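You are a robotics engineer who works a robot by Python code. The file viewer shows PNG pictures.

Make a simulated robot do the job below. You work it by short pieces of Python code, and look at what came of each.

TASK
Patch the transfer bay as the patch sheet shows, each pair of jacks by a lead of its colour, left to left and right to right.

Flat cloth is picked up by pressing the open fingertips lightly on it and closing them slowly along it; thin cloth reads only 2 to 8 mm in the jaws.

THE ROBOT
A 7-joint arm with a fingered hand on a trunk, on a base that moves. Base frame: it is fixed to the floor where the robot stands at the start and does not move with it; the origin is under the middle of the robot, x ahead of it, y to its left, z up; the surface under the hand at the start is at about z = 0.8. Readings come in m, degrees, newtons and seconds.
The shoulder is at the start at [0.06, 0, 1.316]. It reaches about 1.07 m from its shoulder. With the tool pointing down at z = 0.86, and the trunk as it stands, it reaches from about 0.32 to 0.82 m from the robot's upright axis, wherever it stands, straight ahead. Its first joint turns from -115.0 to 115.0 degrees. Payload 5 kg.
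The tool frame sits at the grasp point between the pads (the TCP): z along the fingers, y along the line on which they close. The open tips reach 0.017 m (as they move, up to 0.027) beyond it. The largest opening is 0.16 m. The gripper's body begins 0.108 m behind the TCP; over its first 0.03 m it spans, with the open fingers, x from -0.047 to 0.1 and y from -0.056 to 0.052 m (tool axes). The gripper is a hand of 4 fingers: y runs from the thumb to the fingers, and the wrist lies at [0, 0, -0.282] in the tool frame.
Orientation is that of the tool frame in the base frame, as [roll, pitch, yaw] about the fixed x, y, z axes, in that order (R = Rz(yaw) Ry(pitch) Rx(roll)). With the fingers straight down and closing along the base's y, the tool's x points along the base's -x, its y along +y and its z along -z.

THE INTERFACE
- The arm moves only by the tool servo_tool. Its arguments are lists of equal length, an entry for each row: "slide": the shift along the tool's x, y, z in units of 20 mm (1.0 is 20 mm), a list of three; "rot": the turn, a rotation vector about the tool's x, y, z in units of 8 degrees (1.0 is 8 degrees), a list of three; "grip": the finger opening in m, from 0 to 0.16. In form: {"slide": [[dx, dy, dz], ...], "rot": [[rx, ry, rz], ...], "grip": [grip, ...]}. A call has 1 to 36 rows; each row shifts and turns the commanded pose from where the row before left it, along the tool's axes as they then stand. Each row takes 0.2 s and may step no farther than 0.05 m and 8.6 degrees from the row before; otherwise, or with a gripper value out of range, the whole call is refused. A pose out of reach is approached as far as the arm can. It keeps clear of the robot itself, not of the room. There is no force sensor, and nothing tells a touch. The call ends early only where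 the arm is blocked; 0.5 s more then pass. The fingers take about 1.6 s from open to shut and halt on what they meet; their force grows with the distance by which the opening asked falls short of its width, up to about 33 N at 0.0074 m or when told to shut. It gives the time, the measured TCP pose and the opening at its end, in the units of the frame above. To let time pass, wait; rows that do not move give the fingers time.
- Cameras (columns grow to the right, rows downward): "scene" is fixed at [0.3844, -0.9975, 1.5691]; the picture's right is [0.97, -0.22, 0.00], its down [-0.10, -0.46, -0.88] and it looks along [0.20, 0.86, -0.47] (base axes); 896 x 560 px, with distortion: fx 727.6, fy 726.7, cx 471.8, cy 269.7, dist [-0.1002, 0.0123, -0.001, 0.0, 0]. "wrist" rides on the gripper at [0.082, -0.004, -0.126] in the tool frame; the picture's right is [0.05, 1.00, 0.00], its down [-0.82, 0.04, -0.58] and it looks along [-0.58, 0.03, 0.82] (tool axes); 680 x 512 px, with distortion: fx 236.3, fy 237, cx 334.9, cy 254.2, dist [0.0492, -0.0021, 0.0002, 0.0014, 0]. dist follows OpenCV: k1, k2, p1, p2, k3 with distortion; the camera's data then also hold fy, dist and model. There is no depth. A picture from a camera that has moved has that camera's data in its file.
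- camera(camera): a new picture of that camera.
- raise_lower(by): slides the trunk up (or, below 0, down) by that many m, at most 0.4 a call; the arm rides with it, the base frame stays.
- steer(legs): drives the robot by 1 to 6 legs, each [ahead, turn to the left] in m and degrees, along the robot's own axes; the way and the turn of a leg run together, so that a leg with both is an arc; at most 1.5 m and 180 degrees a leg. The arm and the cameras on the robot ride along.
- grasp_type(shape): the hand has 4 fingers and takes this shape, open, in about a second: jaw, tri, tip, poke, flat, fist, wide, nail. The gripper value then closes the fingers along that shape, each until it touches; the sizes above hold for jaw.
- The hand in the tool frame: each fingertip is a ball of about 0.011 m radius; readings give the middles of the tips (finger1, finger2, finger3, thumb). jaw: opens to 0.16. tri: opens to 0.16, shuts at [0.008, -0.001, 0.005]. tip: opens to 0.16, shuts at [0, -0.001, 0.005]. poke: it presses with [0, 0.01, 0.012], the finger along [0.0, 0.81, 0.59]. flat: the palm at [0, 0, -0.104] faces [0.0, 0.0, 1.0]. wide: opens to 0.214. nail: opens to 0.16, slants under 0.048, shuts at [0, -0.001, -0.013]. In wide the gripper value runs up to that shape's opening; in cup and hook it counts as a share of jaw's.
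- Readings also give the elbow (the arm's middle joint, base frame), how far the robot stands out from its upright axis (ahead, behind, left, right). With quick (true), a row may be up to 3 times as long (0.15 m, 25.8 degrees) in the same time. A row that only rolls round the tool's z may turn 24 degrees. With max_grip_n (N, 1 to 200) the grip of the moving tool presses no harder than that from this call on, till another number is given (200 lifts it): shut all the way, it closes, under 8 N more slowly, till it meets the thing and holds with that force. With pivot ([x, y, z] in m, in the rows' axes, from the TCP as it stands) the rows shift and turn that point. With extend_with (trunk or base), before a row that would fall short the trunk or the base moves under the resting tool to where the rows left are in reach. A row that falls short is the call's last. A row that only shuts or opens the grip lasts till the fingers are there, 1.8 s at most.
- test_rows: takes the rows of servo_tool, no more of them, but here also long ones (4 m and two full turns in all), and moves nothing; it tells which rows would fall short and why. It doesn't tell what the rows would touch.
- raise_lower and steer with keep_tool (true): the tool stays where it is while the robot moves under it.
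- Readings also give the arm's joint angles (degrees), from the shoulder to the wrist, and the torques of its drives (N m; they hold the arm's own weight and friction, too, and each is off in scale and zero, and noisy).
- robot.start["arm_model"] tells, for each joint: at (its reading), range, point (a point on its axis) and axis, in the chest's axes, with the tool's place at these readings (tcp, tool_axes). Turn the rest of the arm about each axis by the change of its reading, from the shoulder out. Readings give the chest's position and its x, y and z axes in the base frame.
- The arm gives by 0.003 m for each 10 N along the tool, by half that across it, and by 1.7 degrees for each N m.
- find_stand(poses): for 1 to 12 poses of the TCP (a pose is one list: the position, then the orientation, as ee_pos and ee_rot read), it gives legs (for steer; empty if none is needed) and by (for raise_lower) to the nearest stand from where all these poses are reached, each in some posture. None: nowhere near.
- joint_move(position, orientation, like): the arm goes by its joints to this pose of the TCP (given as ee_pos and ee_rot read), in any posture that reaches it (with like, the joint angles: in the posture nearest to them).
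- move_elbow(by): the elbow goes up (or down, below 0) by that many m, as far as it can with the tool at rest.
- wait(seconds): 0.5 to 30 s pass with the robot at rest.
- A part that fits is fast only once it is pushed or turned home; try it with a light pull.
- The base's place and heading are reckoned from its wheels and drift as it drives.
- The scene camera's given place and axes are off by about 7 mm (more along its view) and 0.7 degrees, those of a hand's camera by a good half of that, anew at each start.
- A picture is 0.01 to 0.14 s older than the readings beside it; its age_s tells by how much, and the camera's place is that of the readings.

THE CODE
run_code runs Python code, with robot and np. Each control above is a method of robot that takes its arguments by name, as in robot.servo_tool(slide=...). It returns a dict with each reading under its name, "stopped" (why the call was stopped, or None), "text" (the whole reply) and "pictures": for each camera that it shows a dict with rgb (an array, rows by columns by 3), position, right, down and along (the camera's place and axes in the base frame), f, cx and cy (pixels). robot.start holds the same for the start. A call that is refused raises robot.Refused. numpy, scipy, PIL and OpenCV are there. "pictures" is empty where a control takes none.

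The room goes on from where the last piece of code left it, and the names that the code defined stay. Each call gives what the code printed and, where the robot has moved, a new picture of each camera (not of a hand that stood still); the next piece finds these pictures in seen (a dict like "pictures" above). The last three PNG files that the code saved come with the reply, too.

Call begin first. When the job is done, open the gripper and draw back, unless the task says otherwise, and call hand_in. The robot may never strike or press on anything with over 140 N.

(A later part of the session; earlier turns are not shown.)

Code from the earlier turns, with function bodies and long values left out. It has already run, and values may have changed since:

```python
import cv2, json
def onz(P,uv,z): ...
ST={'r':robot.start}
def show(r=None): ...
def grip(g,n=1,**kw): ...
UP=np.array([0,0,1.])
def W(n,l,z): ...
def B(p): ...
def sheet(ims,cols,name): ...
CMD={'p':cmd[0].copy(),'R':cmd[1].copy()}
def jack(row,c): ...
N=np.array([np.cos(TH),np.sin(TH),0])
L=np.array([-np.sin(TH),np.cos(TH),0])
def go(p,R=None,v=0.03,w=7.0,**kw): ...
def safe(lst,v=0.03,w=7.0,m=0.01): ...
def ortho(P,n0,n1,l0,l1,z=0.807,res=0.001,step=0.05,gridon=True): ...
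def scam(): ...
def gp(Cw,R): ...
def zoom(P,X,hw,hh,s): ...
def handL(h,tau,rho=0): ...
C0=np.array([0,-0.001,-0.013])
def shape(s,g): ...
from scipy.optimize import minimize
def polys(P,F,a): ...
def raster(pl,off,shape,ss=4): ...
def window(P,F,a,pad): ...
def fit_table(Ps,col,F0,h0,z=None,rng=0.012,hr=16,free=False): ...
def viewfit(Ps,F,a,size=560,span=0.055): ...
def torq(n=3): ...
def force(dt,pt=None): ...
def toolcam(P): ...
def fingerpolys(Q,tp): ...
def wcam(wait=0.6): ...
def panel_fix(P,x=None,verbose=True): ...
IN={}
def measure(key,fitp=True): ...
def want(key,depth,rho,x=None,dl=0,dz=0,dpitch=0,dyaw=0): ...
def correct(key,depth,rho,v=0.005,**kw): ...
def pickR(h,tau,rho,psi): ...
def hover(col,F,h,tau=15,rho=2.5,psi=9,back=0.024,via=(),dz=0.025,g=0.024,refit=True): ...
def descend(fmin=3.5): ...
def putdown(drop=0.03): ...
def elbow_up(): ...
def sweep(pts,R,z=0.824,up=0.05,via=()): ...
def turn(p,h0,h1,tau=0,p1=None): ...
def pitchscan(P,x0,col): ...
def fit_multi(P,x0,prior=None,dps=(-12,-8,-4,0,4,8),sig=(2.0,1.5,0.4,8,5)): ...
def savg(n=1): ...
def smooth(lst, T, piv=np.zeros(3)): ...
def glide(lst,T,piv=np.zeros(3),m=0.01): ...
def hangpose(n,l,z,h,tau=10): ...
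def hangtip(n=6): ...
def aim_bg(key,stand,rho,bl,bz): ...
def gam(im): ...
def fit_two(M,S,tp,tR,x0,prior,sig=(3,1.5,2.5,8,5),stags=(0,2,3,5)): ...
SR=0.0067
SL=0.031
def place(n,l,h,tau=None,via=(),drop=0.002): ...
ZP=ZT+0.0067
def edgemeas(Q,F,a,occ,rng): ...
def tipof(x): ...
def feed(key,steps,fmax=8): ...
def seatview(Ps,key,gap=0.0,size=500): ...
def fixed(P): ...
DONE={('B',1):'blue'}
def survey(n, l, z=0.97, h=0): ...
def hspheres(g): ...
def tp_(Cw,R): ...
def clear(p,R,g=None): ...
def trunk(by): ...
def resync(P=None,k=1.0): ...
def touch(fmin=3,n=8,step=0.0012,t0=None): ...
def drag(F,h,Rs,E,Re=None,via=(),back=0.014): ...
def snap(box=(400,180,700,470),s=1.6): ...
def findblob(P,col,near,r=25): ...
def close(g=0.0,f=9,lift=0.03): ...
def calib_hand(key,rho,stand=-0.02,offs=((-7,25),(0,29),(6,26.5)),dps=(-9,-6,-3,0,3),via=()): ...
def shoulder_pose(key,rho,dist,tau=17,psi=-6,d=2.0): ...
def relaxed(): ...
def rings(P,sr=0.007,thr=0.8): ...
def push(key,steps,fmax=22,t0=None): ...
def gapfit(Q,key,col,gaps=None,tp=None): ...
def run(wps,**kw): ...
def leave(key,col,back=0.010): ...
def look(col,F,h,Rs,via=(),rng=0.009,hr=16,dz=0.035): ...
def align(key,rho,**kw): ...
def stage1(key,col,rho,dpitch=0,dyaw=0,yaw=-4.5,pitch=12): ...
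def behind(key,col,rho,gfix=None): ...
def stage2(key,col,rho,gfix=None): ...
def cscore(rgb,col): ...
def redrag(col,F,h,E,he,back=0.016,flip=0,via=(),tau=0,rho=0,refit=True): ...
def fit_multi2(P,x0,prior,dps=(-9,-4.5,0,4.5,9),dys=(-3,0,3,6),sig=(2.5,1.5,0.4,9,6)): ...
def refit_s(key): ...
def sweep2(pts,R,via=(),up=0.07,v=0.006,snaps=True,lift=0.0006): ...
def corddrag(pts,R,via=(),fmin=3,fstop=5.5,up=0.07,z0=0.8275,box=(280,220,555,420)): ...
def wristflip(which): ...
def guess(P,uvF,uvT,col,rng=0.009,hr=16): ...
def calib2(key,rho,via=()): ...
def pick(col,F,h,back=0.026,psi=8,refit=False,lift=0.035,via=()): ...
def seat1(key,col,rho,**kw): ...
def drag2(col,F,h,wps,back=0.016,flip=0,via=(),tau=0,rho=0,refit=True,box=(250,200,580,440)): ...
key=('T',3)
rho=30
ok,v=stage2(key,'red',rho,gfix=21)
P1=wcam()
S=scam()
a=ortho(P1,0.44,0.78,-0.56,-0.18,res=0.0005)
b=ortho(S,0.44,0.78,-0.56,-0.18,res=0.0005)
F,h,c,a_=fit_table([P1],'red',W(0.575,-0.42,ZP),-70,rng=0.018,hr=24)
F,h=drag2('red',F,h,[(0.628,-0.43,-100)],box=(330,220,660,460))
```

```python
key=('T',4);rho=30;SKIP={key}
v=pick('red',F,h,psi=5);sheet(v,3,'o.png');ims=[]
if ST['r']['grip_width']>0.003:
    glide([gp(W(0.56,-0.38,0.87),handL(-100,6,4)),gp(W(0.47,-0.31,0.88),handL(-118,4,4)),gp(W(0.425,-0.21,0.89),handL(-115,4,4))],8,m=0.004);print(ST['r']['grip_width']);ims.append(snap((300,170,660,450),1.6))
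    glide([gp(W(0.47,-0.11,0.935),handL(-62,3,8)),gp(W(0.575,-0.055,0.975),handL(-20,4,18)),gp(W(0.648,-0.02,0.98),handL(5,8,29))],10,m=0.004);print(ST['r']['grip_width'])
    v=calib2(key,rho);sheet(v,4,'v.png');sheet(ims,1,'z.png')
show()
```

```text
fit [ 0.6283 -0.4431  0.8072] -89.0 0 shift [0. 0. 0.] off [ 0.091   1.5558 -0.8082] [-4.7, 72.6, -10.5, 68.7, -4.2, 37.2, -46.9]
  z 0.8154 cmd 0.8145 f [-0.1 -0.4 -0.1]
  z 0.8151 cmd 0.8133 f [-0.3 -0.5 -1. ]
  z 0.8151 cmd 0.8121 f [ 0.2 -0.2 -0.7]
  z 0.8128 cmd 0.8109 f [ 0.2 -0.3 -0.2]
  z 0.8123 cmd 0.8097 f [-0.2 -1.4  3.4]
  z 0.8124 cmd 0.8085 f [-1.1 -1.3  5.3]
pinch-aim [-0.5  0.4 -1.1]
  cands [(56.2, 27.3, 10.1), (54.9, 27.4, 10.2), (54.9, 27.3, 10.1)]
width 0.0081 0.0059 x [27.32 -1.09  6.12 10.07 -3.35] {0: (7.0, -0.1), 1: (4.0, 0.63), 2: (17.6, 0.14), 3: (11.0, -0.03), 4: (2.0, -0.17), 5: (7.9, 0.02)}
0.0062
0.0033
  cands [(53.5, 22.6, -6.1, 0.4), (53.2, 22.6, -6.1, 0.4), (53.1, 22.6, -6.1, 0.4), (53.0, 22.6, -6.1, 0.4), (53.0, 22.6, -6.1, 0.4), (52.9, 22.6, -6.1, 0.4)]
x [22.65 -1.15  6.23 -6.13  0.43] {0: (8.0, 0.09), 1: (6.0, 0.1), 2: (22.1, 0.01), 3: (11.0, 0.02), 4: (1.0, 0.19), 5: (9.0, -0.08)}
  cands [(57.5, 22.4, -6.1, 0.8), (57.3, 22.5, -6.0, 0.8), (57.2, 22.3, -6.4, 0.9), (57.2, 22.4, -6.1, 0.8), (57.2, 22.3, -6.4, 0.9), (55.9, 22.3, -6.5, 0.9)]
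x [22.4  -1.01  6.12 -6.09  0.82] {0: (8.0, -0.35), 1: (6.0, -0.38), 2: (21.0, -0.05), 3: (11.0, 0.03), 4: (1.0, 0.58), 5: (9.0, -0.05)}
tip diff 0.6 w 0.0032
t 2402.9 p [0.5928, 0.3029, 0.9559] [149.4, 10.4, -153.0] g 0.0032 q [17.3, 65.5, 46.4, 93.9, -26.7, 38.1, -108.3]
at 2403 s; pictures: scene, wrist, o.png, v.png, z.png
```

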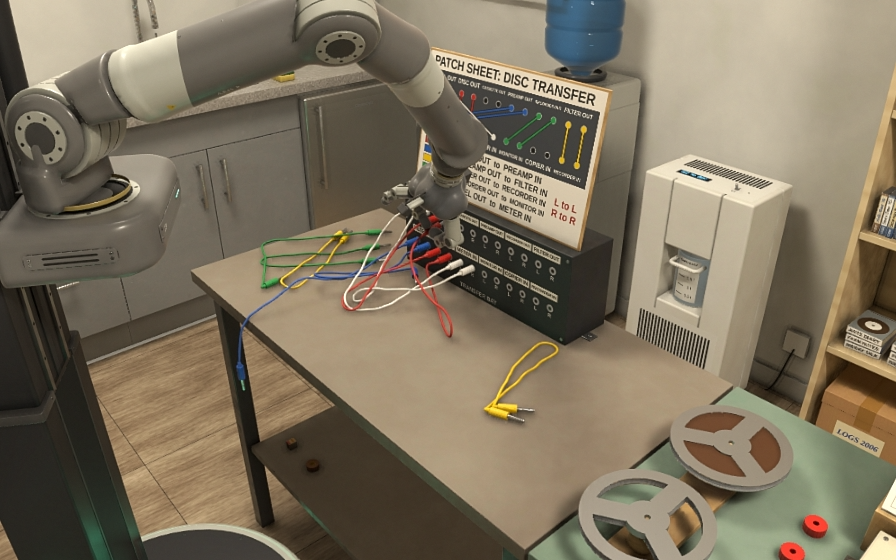

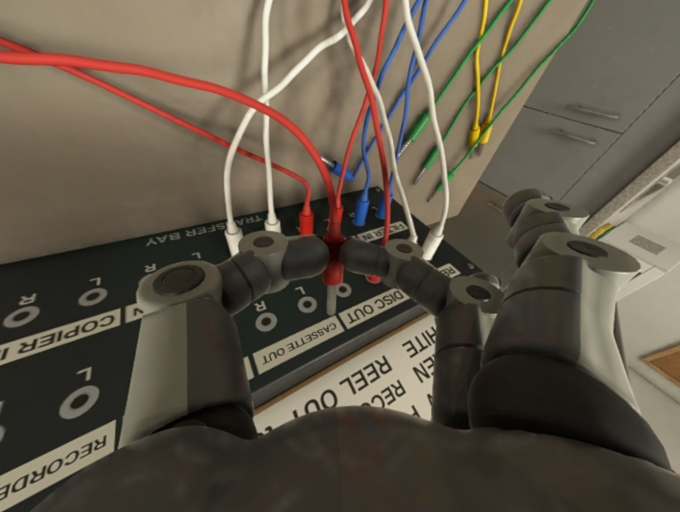

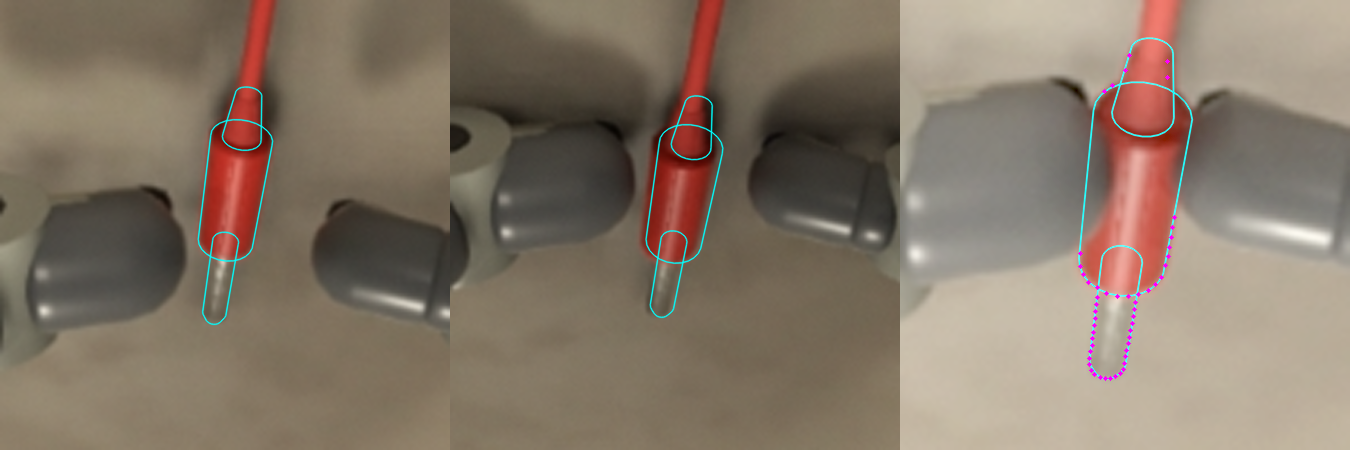

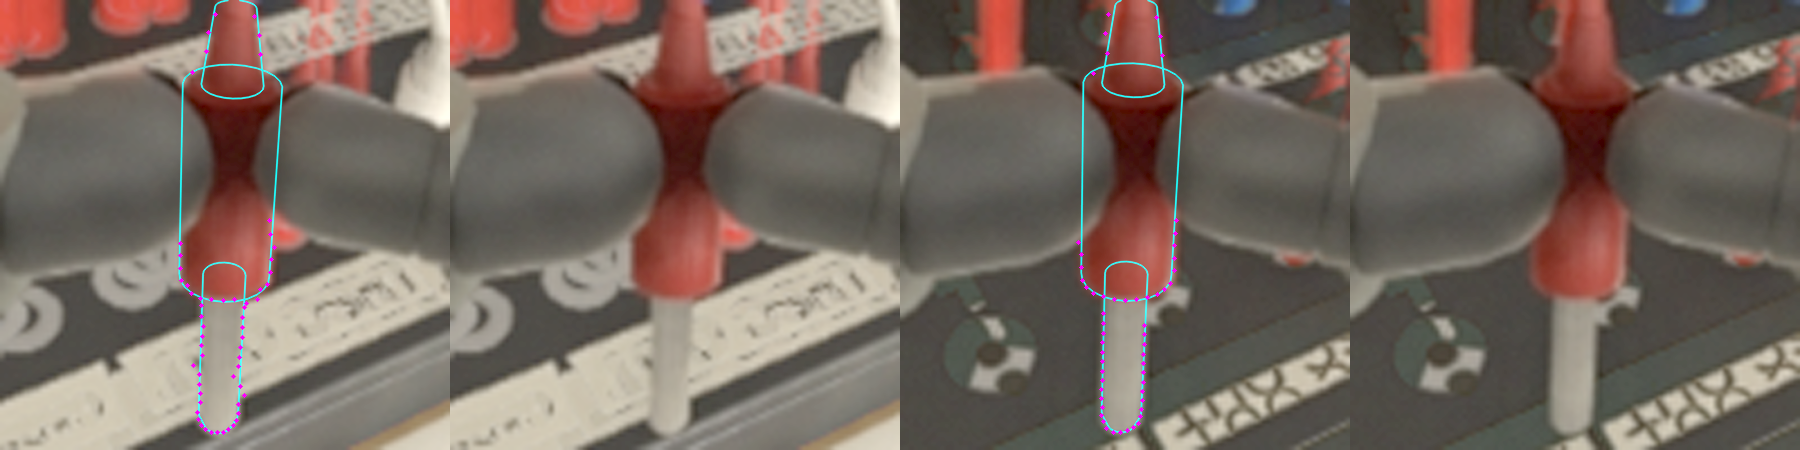

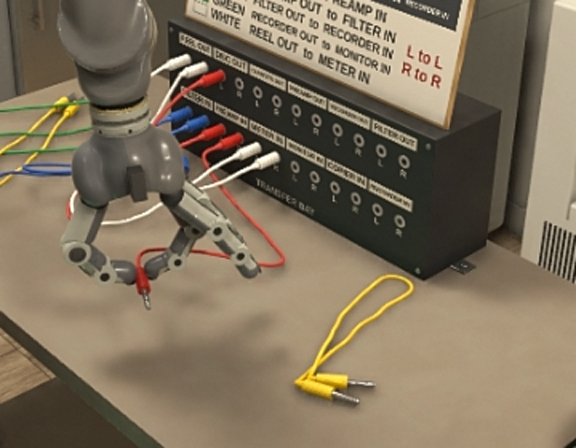

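```python
print([(round(c*1000,1),n) for c,n in clear(*want(key,0.006,rho,dpitch=9,dyaw=1))[:3]])
ok,v=seat1(key,'red',rho,dpitch=9,dyaw=1,yaw=-4,pitch=6)
sheet(v,4,'v.png');print(ok)
```

```text
[(10.1, 'wr/sheet'), (13.4, 's3/bay'), (18.6, 'box/sheet')]
  rings T5 T8 B8  corr [ 0.19  1.05 -0.75] rms 0.02
  x [22.52 -1.08  6.18 -6.11  0.62] tip-hole [-11.94   1.39  -2.09] axis deg [0.8 8.9] 
  rings T5 B8  corr [-0.53  0.34 -0.04] rms 0.02
  x [22.52 -1.08  6.18 -6.11  0.62] tip-hole [-3.29 -1.24  0.66] axis deg [0.8 9. ] 
  rings T5 B8  corr [-0.49  0.68 -0.27] rms 0.01
  x [22.52 -1.08  6.18 -6.11  0.62] tip-hole [-2.19 -0.17 -0.07] axis deg [1.3 8.6] 
  rings T5 B8  corr [0.09 0.02 0.2 ] rms 0.01
  x [22.52 -1.08  6.18 -6.11  0.62] tip-hole [ 2.69  0.03 -0.46] axis deg [1.3 8.6] 
force [ 0.3 -0.2  0.2] 0.0033 clear [(11.5, 'wr/sheet'), (17.1, 's3/bay')]
  rings T5 B7 B8  corr [-0.5   0.83  0.41] rms 0.12
  x [22.52 -1.08  6.18 -6.11  0.62] tip-hole [ 6.48  0.64 -0.74] axis deg [1.2 8.6] 
force [-1.4 -0.  -0.4] 0.0037 clear [(7.9, 'wr/sheet'), (13.2, 's3/bay')]
  rings T5 T8 B7 B8  corr [ 0.91  0.25 -0.95] rms 0.08
  x [23.73 -1.08  6.18  6.   -4.  ] tip-hole [ 7.6  -1.24  0.95] axis deg [-0.3  0. ] 
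  rings T5 T8 B7 B8  corr [-0.02  0.69 -0.72] rms 0.07
  x [23.73 -1.08  6.18  6.   -4.  ] tip-hole [ 9.34 -1.44  0.52] axis deg [-0.1  0. ] 
force [-0.5  1.1  0.1] 0.0033 clear [(8.6, 's3/bay'), (25.3, 'box/sheet')]
  rings T5 T8 B7 B8  corr [-0.69  1.43 -0.66] rms 0.05
  x [23.73 -1.08  6.18  6.   -4.  ] tip-hole [10.71 -2.19  1.22] axis deg [-0.2  0. ] 
force [-1.5 -0.3  1.4] 0.0021 clear [(7.0, 's3/bay'), (24.0, 'box/sheet')]
  rings T5 T8 B7 B8  corr [0.65 0.3  0.  ] rms 0.04
  x [23.73 -1.08  6.18  6.   -4.  ] tip-hole [11.75 -1.87  1.01] axis deg [-0.3 -0.1] 
force [-4.2 -1.3  1.7] 0.0021 clear [(5.8, 's3/bay'), (22.9, 'box/sheet')]
  rings T5 T8 B7 B8  corr [ 0.14  0.76 -0.72] rms 0.05
  x [23.73 -1.08  6.18  6.   -4.  ] tip-hole [13.49 -1.51  0.74] axis deg [-0.2 -0.1] 
force [-3.7 -0.7  0.9] 0.0021 clear [(4.1, 's3/bay'), (21.0, 'box/sheet')]
  rings T5 T8 B7 B8  corr [ 0.14  0.76 -0.72] rms 0.05
gap 22.5
refit [16.2 -2.   6.2  5.1 -2.1] 20.3 depth 6.0
TOO SHALLOW
False
at 2431 s; pictures: scene, wrist, v.png
```

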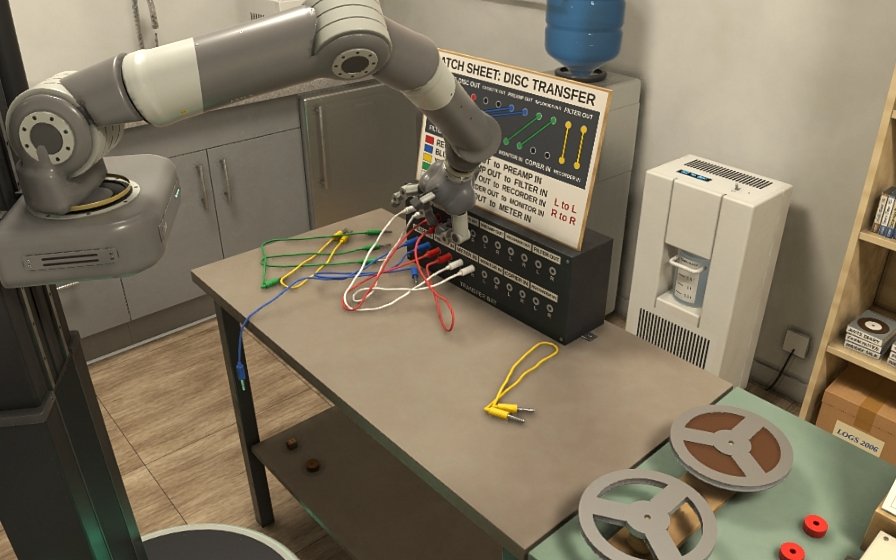

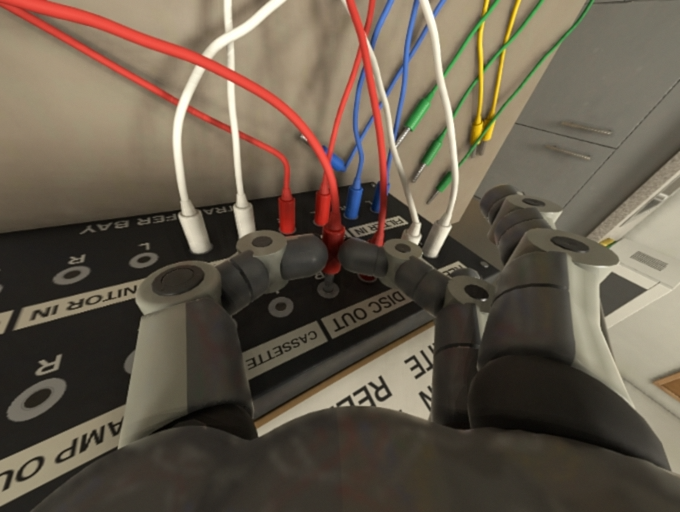

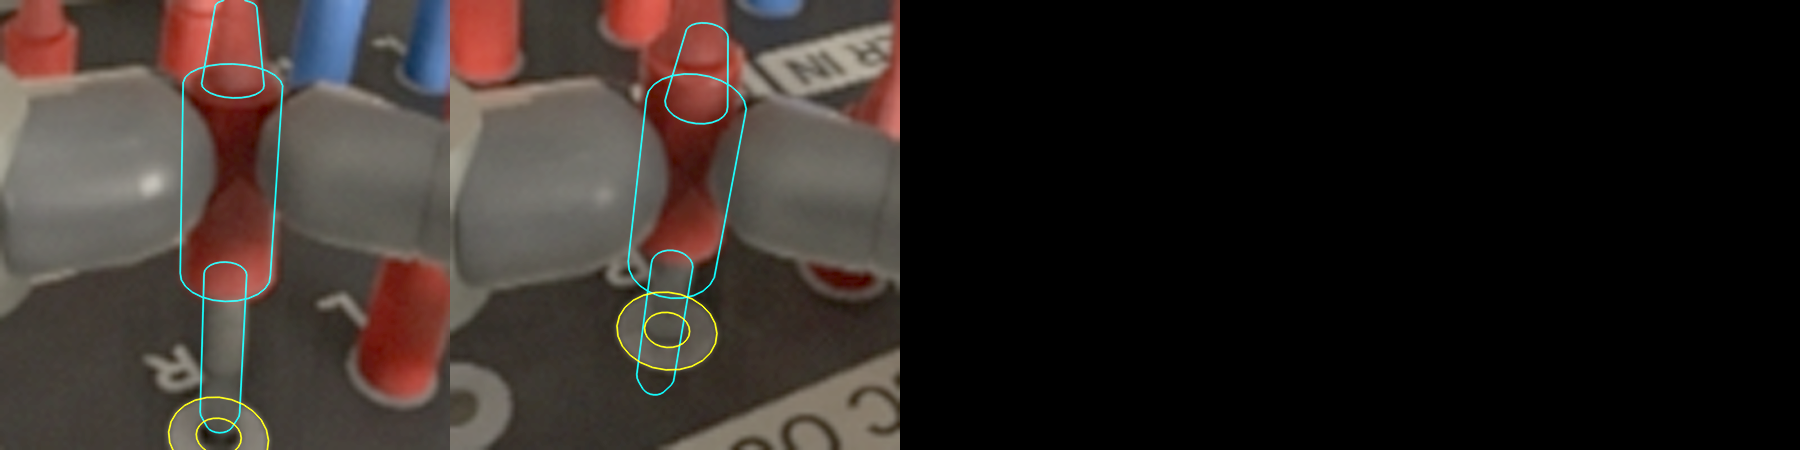

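```python
IN['x']=np.array([16.3,-1.6,6.2,5.5,-3.2]);measure(key,False);d0=IN['e'][0]*0.001
IN['x']=np.array([16.7,-1.6,6.2,9,-6.0]);correct(key,d0-0.0005,rho,v=0.002);measure(key,False)
grip(0.0,max_grip_n=14);IN['t0']=torq(3)
v=feed(key,[1.5,1.5],fmax=5);x,d=refit_s(key);print(gapfit(fixed(IN['P']),key,'red'),ST['r']['grip_width'])
sheet([gam(i) for i in v],3,'v.png')
```

```text
rings T5 T8 B7 B8  corr [ 0.09  0.8  -0.72] rms 0.04
  x [16.3 -1.6  6.2  5.5 -3.2] tip-hole [ 6.15 -1.55  1.14] axis deg [0.2 0.8] 
  rings T5 B7 B8  corr [-0.67  0.46 -0.48] rms 0.06
  x [16.7 -1.6  6.2  9.  -6. ] tip-hole [ 6.2  -1.51  0.09] axis deg [-0.1 -0.2] 
  rings T5 B7 B8  corr [ 0.3   1.04 -0.49] rms 0.07
  x [16.7 -1.6  6.2  9.  -6. ] tip-hole [ 7.94 -1.79 -0.74] axis deg [-0.1 -0.3] 
force [-1.7  0.1  0.3] 0.0011 clear [(5.5, 's3/bay'), (20.1, 'thk2/bay')]
  rings T5 B7 B8  corr [ 0.38  1.04 -0.47] rms 0.06
  x [16.7 -1.6  6.2  9.  -6. ] tip-hole [ 8.01 -1.65 -0.67] axis deg [-0.2 -0.4] 
force [-3.9 -1.3 -0.4] 0.0011 clear [(5.3, 's3/bay'), (20.1, 'thk2/bay')]
refit [14.8 -2.   6.2  6.9 -3.5] 19.6 depth 6.1
  rings T5 B7 B8  corr [ 0.38  1.04 -0.47] rms 0.06
22.0 0.0011
at 2440 s; pictures: scene, wrist, v.png
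```

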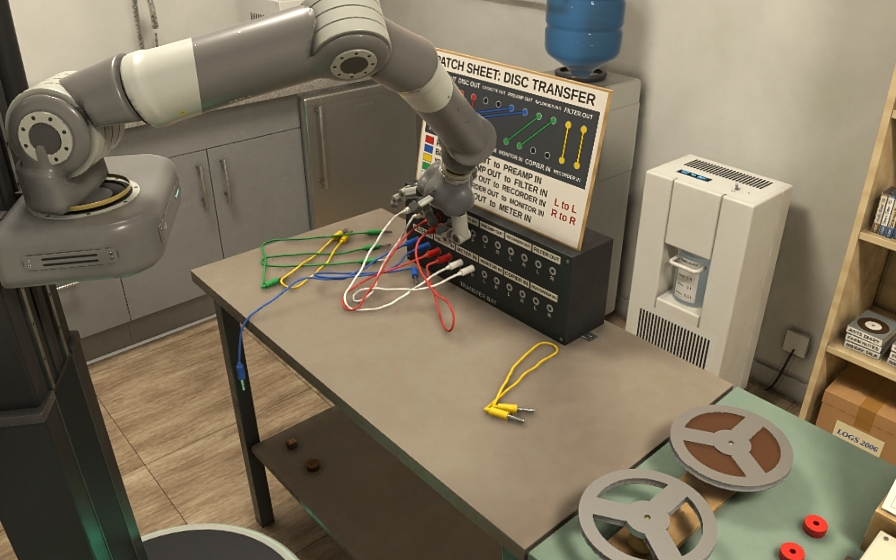

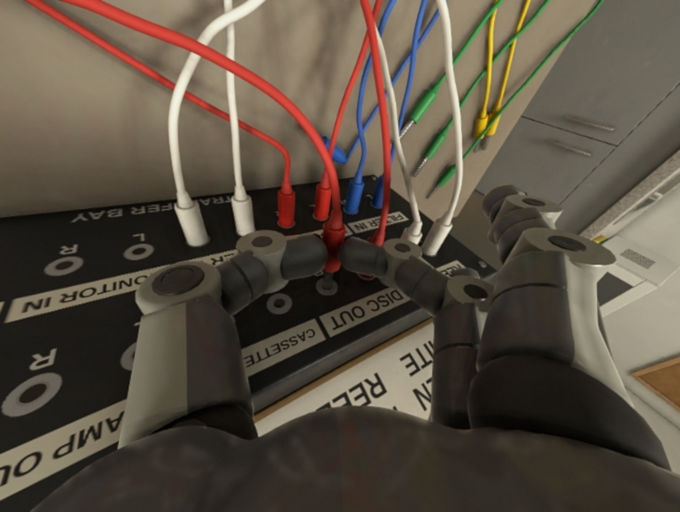

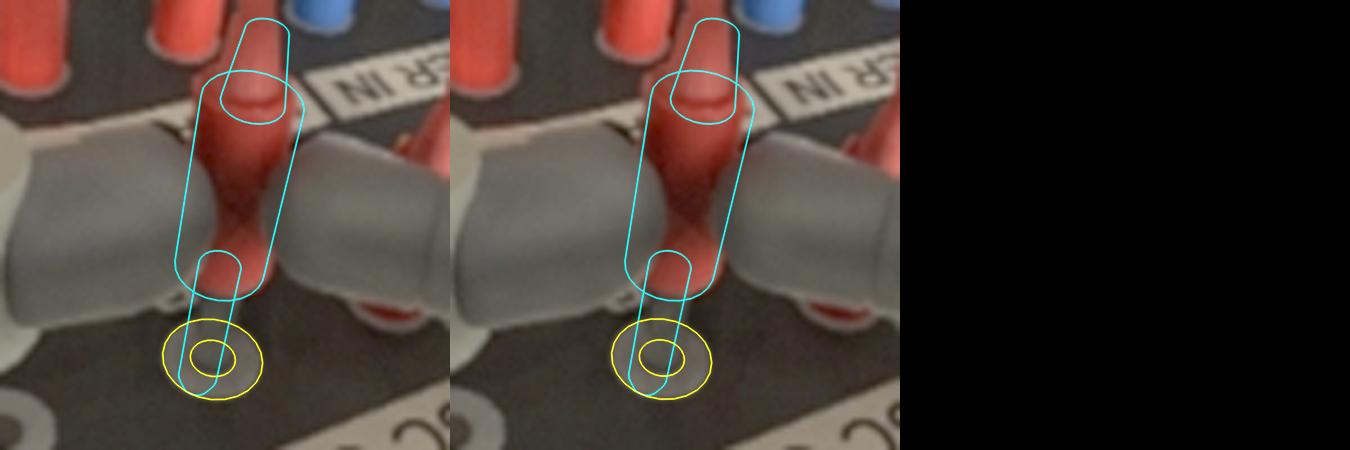

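```python
go(CMD['p']-N*0.001);grip(0.013,max_grip_n=200);P=wcam();Q=fixed(P);S=scam();print(gapfit(Q,key,'red'))
v=seatview([Q,S],key,gap=0.021,size=500)
sheet(v,2,'z.png')
```

```text
rings T5 B7 B8  corr [-0.5   0.88 -1.8 ] rms 0.13
23.0
at 2442 s; pictures: scene, wrist, z.png
```

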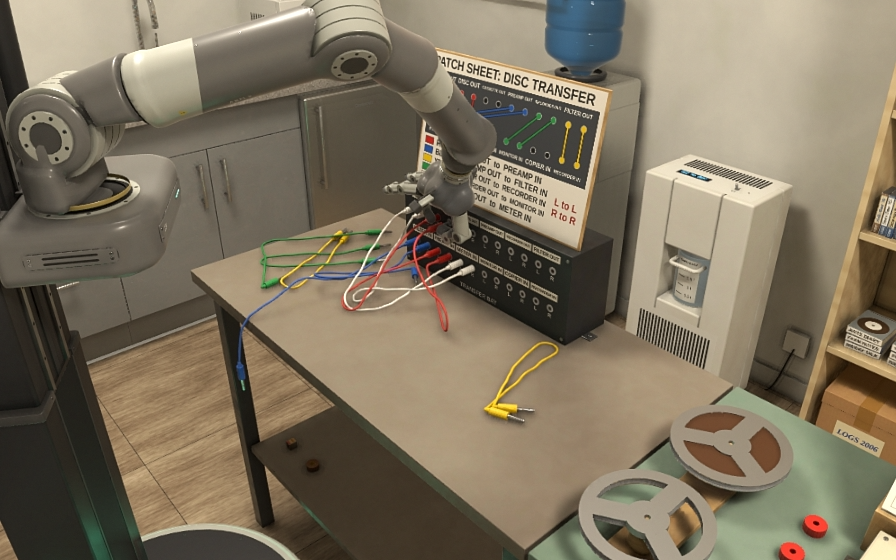

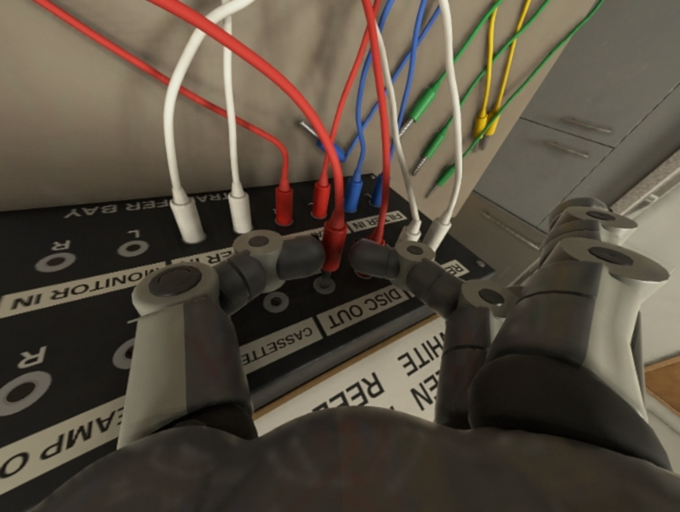

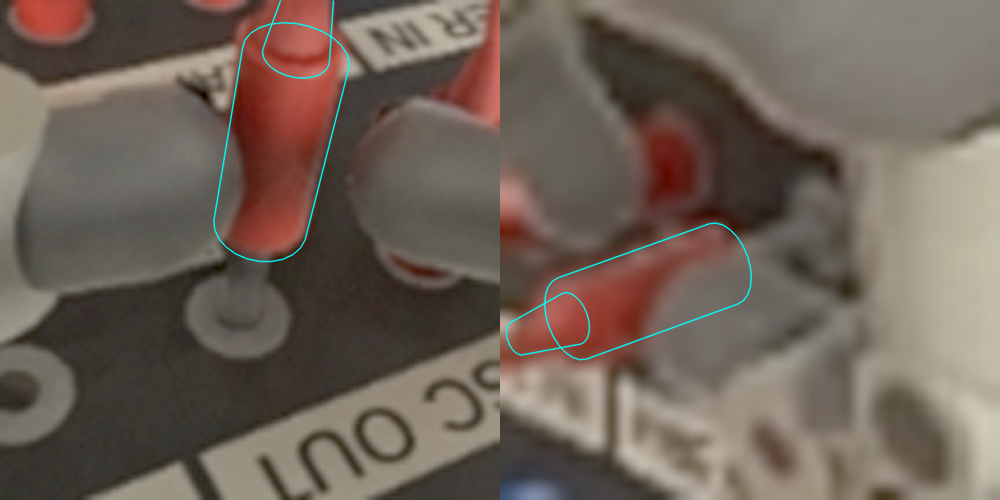

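```python
ok,v=stage2(key,'red',rho,gfix=23)
sheet(v,4,'v.png');print(ok,DONE)
```

```text
rings T5 B7 B8  corr [-0.37  1.02 -1.09] rms 0.06
  rings T5 T8 B7 B8  corr [0.42 0.63 0.45] rms 0.13
gap 23.5 off [ 2.1078  1.4605 -1.5484]
  rings T5 T8 B7 B8  corr [-0.4 -0.1 -0.5] rms 0.04
pinch [-63.8  -0.8   1.8] 0.0001
  pinch [-62.4  -0.3   2.2] f [-0.3  0.1 -0.6] w 0.0001 clr [(28, 's3/bay')] 4
  pinch [-62.   -0.6   1.2] f [-6.1  0.2  1.2] w 0.0001 clr [(27, 's3/bay')] 4
  pinch [-61.9  -0.7   1.1] f [-12.6  -0.6   2. ] w 0.0001 clr [(27, 's3/bay')] 4
  pinch [-61.8  -0.9   1.5] f [-16.9   0.3   0.1] w 0.0001 clr [(27, 's3/bay')] 4
  pinch [-61.5  -1.2   1.4] f [-24.2   0.3   0.3] w 0.0001 clr [(26, 's3/bay')] 4
  pinch [-61.4  -1.1   1.5] f [-30.1  -0.1  -0. ] w 0.0001 clr [(26, 's3/bay')] 4
UNEXPECTED
False {('B', 1): 'blue', ('B', 2): 'blue', ('B', 3): 'red', ('B', 4): 'red', ('B', 5): 'white', ('B', 6): 'white', ('T', 1): 'white', ('T', 2): 'white', ('T', 3): 'red'}
at 2461 s; pictures: scene, wrist, v.png
```

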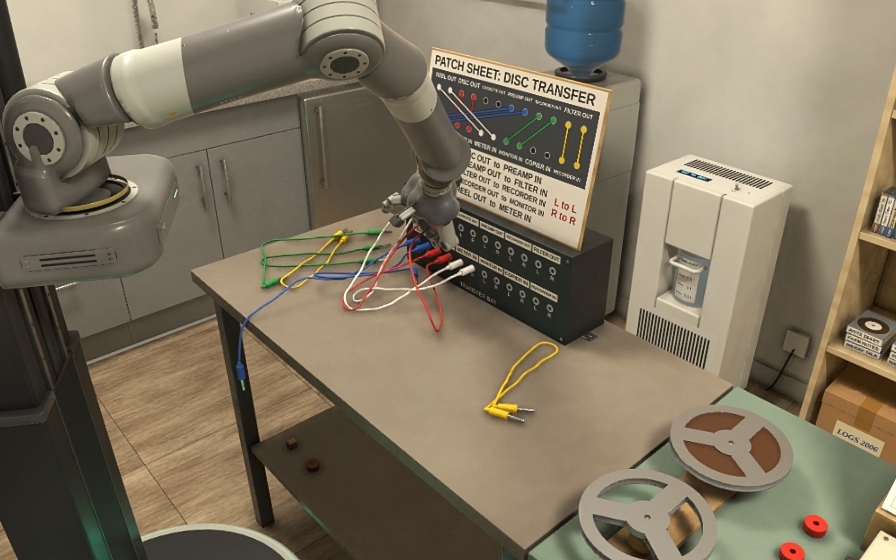

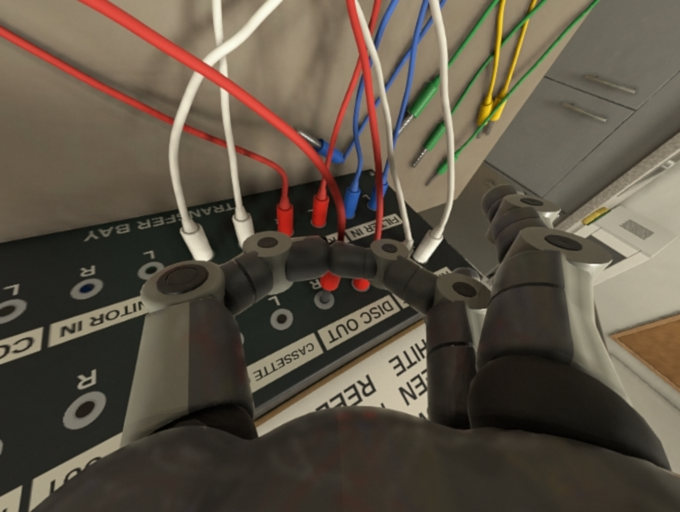

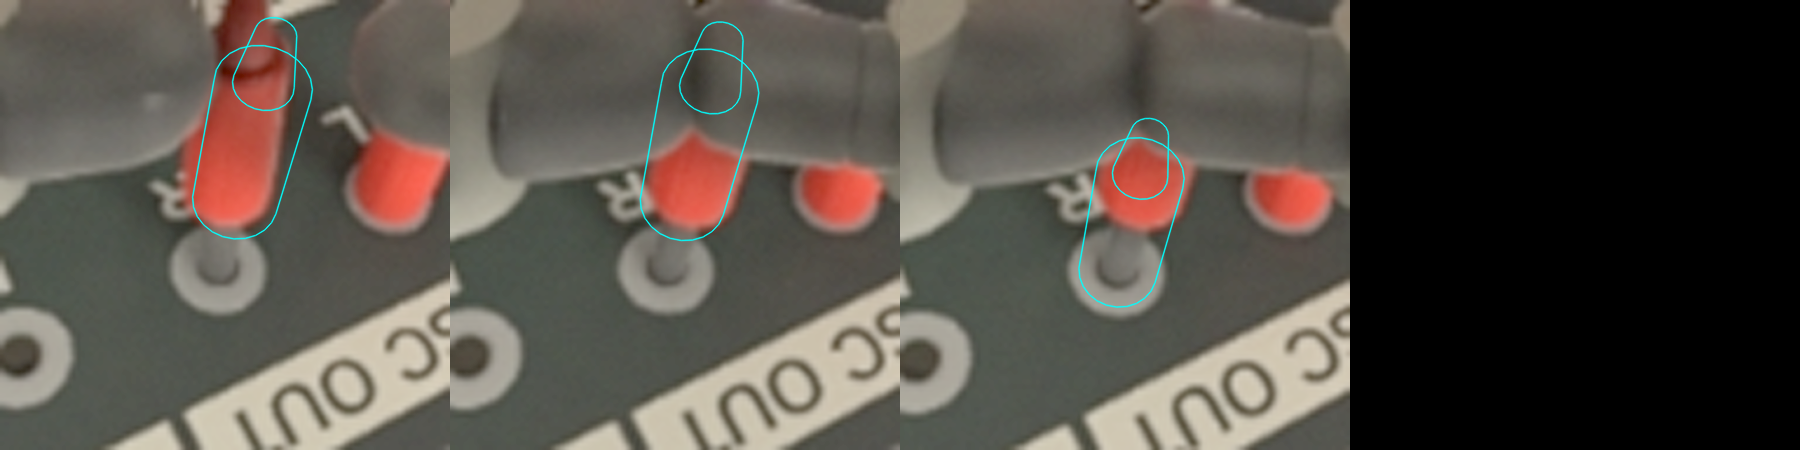

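```python
go(CMD['p']-N*0.015,v=0.003);print(force(torq(2)-IN['t2']).round(1))
P=wcam();Q=fixed(P);S=scam();v=seatview([Q,S],key,gap=0.022,size=450)
grip(0.019,max_grip_n=200);P=wcam();Q=fixed(P);S=scam();v+=seatview([Q,S],key,gap=0.022,size=450)
p,R,ks=panel_fix(P);print('pinch',(B(p+R@C0-jack(*key))*1000).round(1))
sheet(v,4,'z.png')
```

```text
[0.7 0.4 0.9]
  rings T5 T8 B7 B8  corr [-0.44  0.63 -0.45] rms 0.03
  rings T5 T8 B8  corr [-0.5   1.01 -1.24] rms 0.03
  rings T5 T8 B8  corr [-0.5   1.01 -1.24] rms 0.03
pinch [-62.5  -0.9   1.6]
at 2466 s; pictures: scene, wrist, z.png
```

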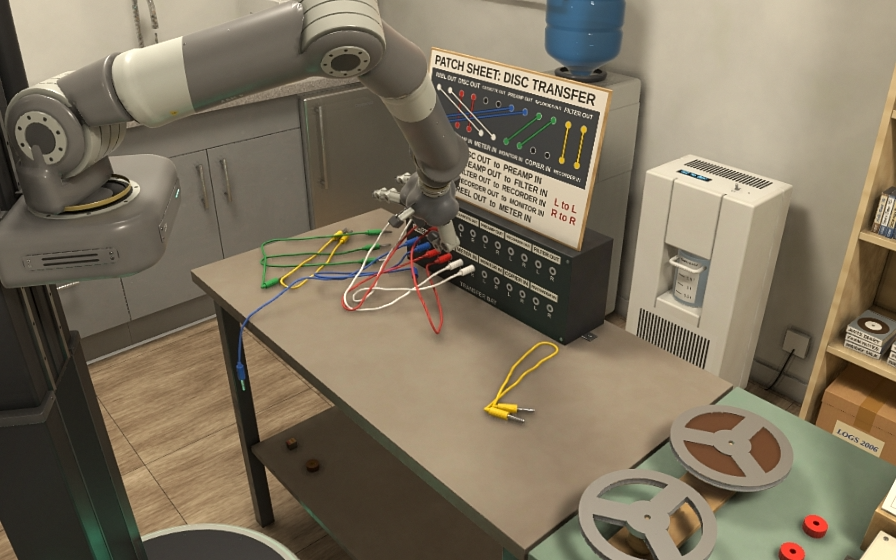

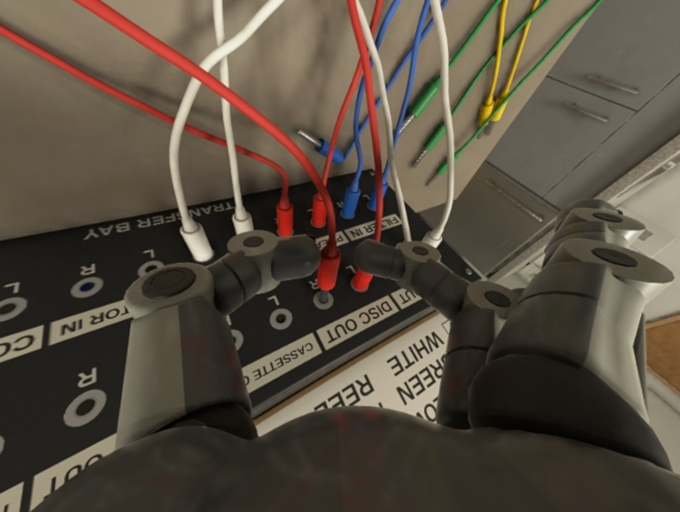

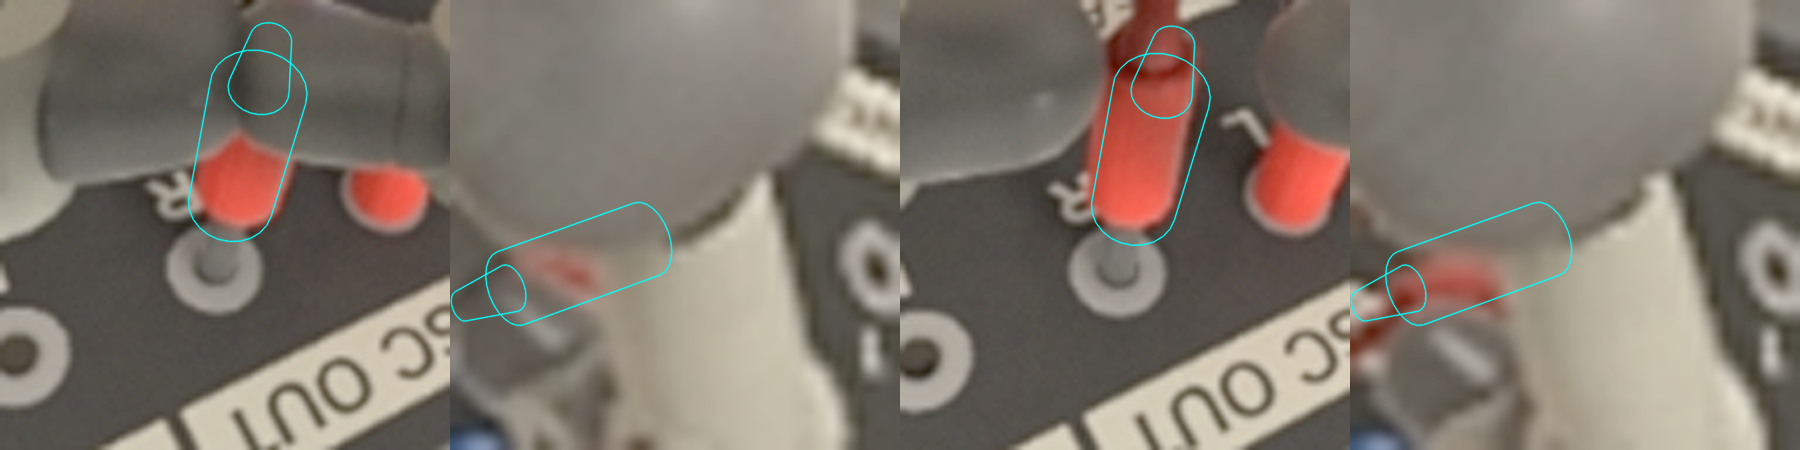

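```python
Q0=Q
Rk=CMD['R'];go(CMD['p']-Rk[:,2]*0.018+Rk[:,1]*0.002,v=0.004);go(CMD['p']-Rk[:,2]*0.02+UP*0.02-N*0.015,v=0.008)
P=wcam();Q=fixed(P);S=scam()
def droop_pose(key,y):
    a=N*1.0+L*np.tan(np.radians(y[1]))+UP*np.tan(np.radians(y[2]));a/=np.linalg.norm(a)
    return jack(*key)+W(0,y[3],y[4])*0.001-a*y[0]*0.001,a
def droopfit(Qs,key,col,y0=(23,0,7,0,0)):
    D=[]
    for Q in Qs:
        px=Q['f']/np.linalg.norm(jack(*key)-Q['position']);off,win=window(Q,jack(*key)-N*0.02,N,px*0.016);sc=cscore(win,col);wt=np.ones(sc.shape)
        if Q.get('cam')=='wrist': wt=1-raster(fingerpolys(toolcam(Q),Q['tips']),off,sc.shape,2)
        D.append((Q,off,sc,wt,px))
    def cost(y):
        F,a=droop_pose(key,y);c=0
        for Q,off,sc,wt,px in D:
            m=raster(polys(Q,F,a)[:2],off,sc.shape,4);c+=(wt*m*(m-2*np.minimum(sc,0.85))).sum()/(px*px*SL*2*SR)*(1 if Q.get('cam')=='wrist' else 0.4)
        return c+0.01*((y[3]/0.6)**2+(y[4]/0.6)**2)
    y=np.array(y0,float)
    for it in range(3):
        s=minimize(cost,y,method='Nelder-Mead',options=dict(initial_simplex=np.vstack([y,y+np.diag([1.5,2,2,0.4,0.4])]),xatol=0.03,fatol=1e-5));y=s.x
    print('droop',y.round(2),round(s.fun,3));F,a=droop_pose(key,y);ims=[]
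    for Q in Qs:
        hw=int(np.clip(Q['f']/np.linalg.norm(jack(*key)-Q['position'])*0.04,18,120));s_=500/(2*hw);im,off=zoom(Q,jack(*key)-N*0.03,hw,hw,s_);im=gam(cv2.resize(im,(500,500)))
        for uv in polys(Q,F,a): cv2.polylines(im,[np.round(((uv-off+0.5)*s_-0.5)*16).astype(np.int32)],True,(0,255,255),1,cv2.LINE_AA,4)
        ims.append(im)
    return y,ims
y,v=droopfit([Q0,Q,S],key,'red');sheet(v,3,'z.png')
```

```text
rings T9 B7 B8 B9  corr [ 0.48  1.1  -0.33] rms 0.04
droop [24.63 -0.66  5.29  0.24  0.32] -1.419
at 2470 s; pictures: scene, wrist, z.png
```

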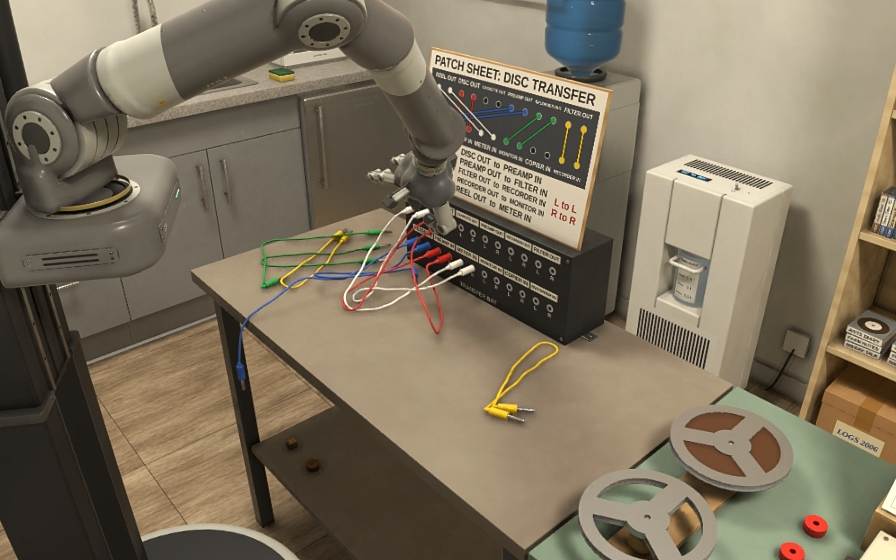

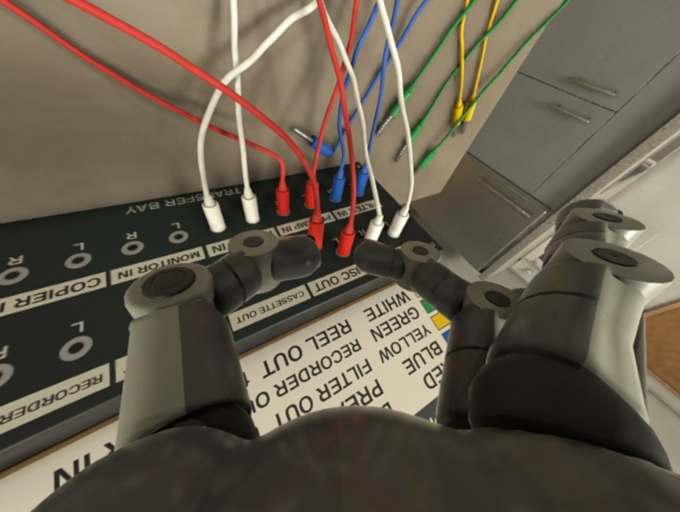

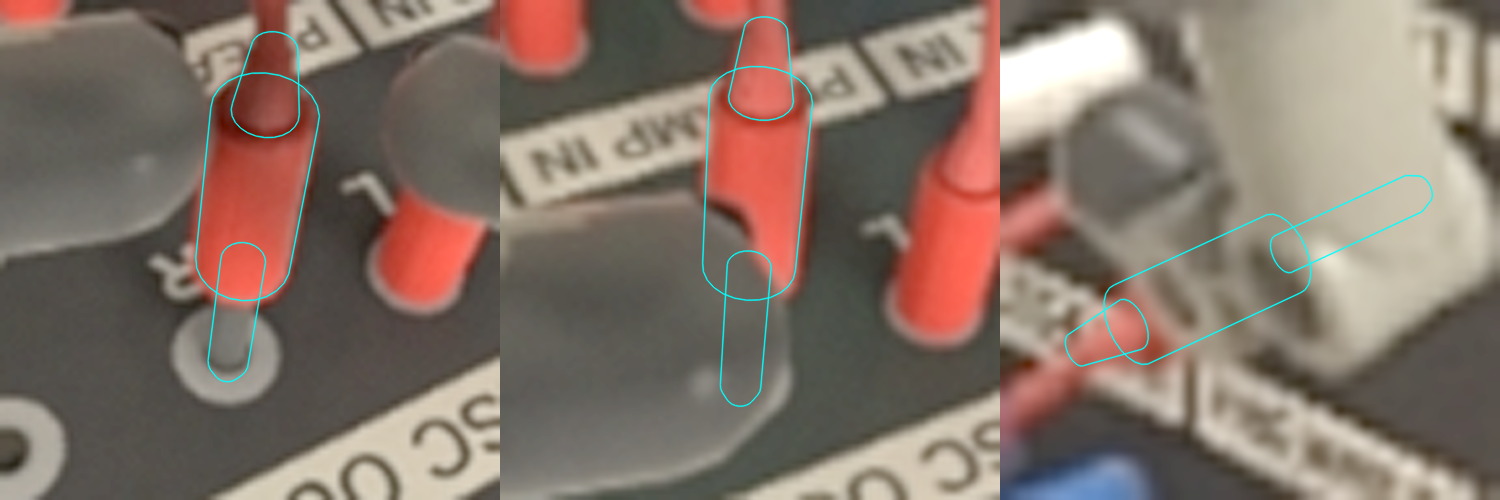

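```python
xg=np.array([27.5,-0.9,4.8,9,-3.5]);IN['x']=xg.copy();IN['x0']=xg.copy()
pp,RR=want(key,0.0072,rho,x=xg,dpitch=5.8,dyaw=-0.7,dz=0.0007)
grip(0.022,max_grip_n=200)
P=wcam();p,R,ks=panel_fix(P);off=p-CMD['p']
go(pp-RR[:,2]*0.022-off,RR,v=0.005,w=2);P=wcam();p,R,ks=panel_fix(P);off=p-CMD['p']
go(pp-RR[:,2]*0.008-off,RR,v=0.003);P=wcam();p,R,ks=panel_fix(P);off=0.5*off+0.5*(p-CMD['p'])
go(pp-off,RR,v=0.002);v=[measure(key,False)];print('pose err',(B(IN['p']-pp)*1000).round(1))
sheet([gam(i) for i in v],1,'v.png')
```

```text
rings T9 B7 B8 B9  corr [ 0.5   1.14 -0.34] rms 0.04
  rings T5 T6 T8 B7 B8 B9  corr [ 0.55  0.69 -0.6 ] rms 0.11
  rings T5 T8 B7 B8  corr [-0.39  0.5  -0.05] rms 0.03
  rings T5 T8 B7 B8  corr [ 0.31 -0.   -0.66] rms 0.07
  x [27.5 -0.9  4.8  9.  -3.5] tip-hole [7.38 0.46 0.99] axis deg [-0.9  5.5] 
pose err [0.2 0.6 0.5]
at 2478 s; pictures: scene, wrist, v.png
```

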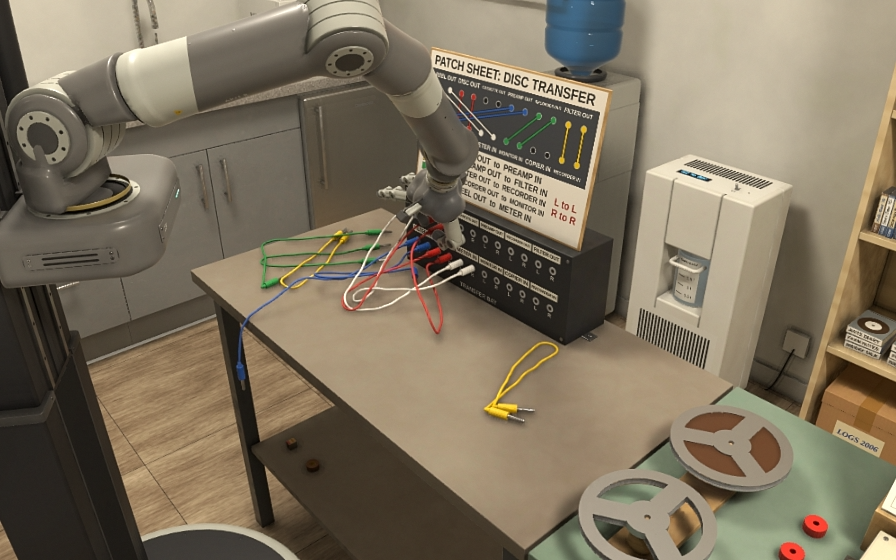

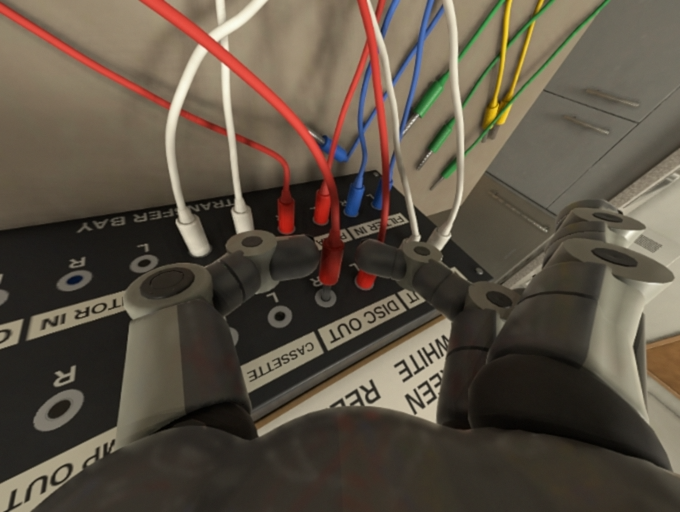

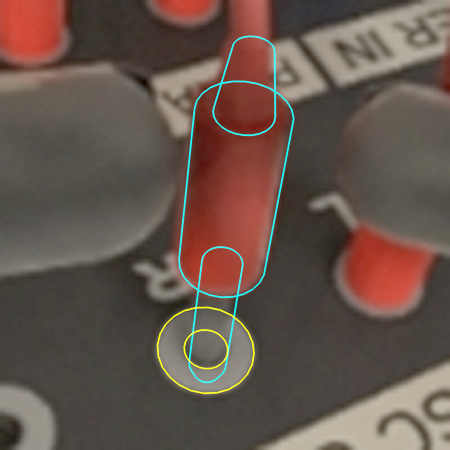

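```python
grip(0.0,max_grip_n=5);print(ST['r']['grip_width']);grip(0.0,max_grip_n=9);print(ST['r']['grip_width'])
v=[measure(key,False)];x,d=refit_s(key);IN['x']=x;v.append(measure(key,False))
sheet([gam(i) for i in v],2,'v.png')
```

```text
0.0062
0.0054
  rings T5 T8 B7 B8  corr [-0.33  0.29 -0.89] rms 0.05
  x [27.5 -0.9  4.8  9.  -3.5] tip-hole [7.3  0.   0.96] axis deg [-1.   5.5] 
refit [25.2 -1.1  5.1  5.2 -3.8] 22.2 depth 5.0
  rings T5 T8 B7 B8  corr [-0.34  0.3  -0.9 ] rms 0.05
  x [25.19 -1.07  5.09  5.21 -3.8 ] tip-hole [ 4.93 -2.01  3.43] axis deg [-3.1  8.6]
at 2481 s; pictures: scene, wrist, v.png
```

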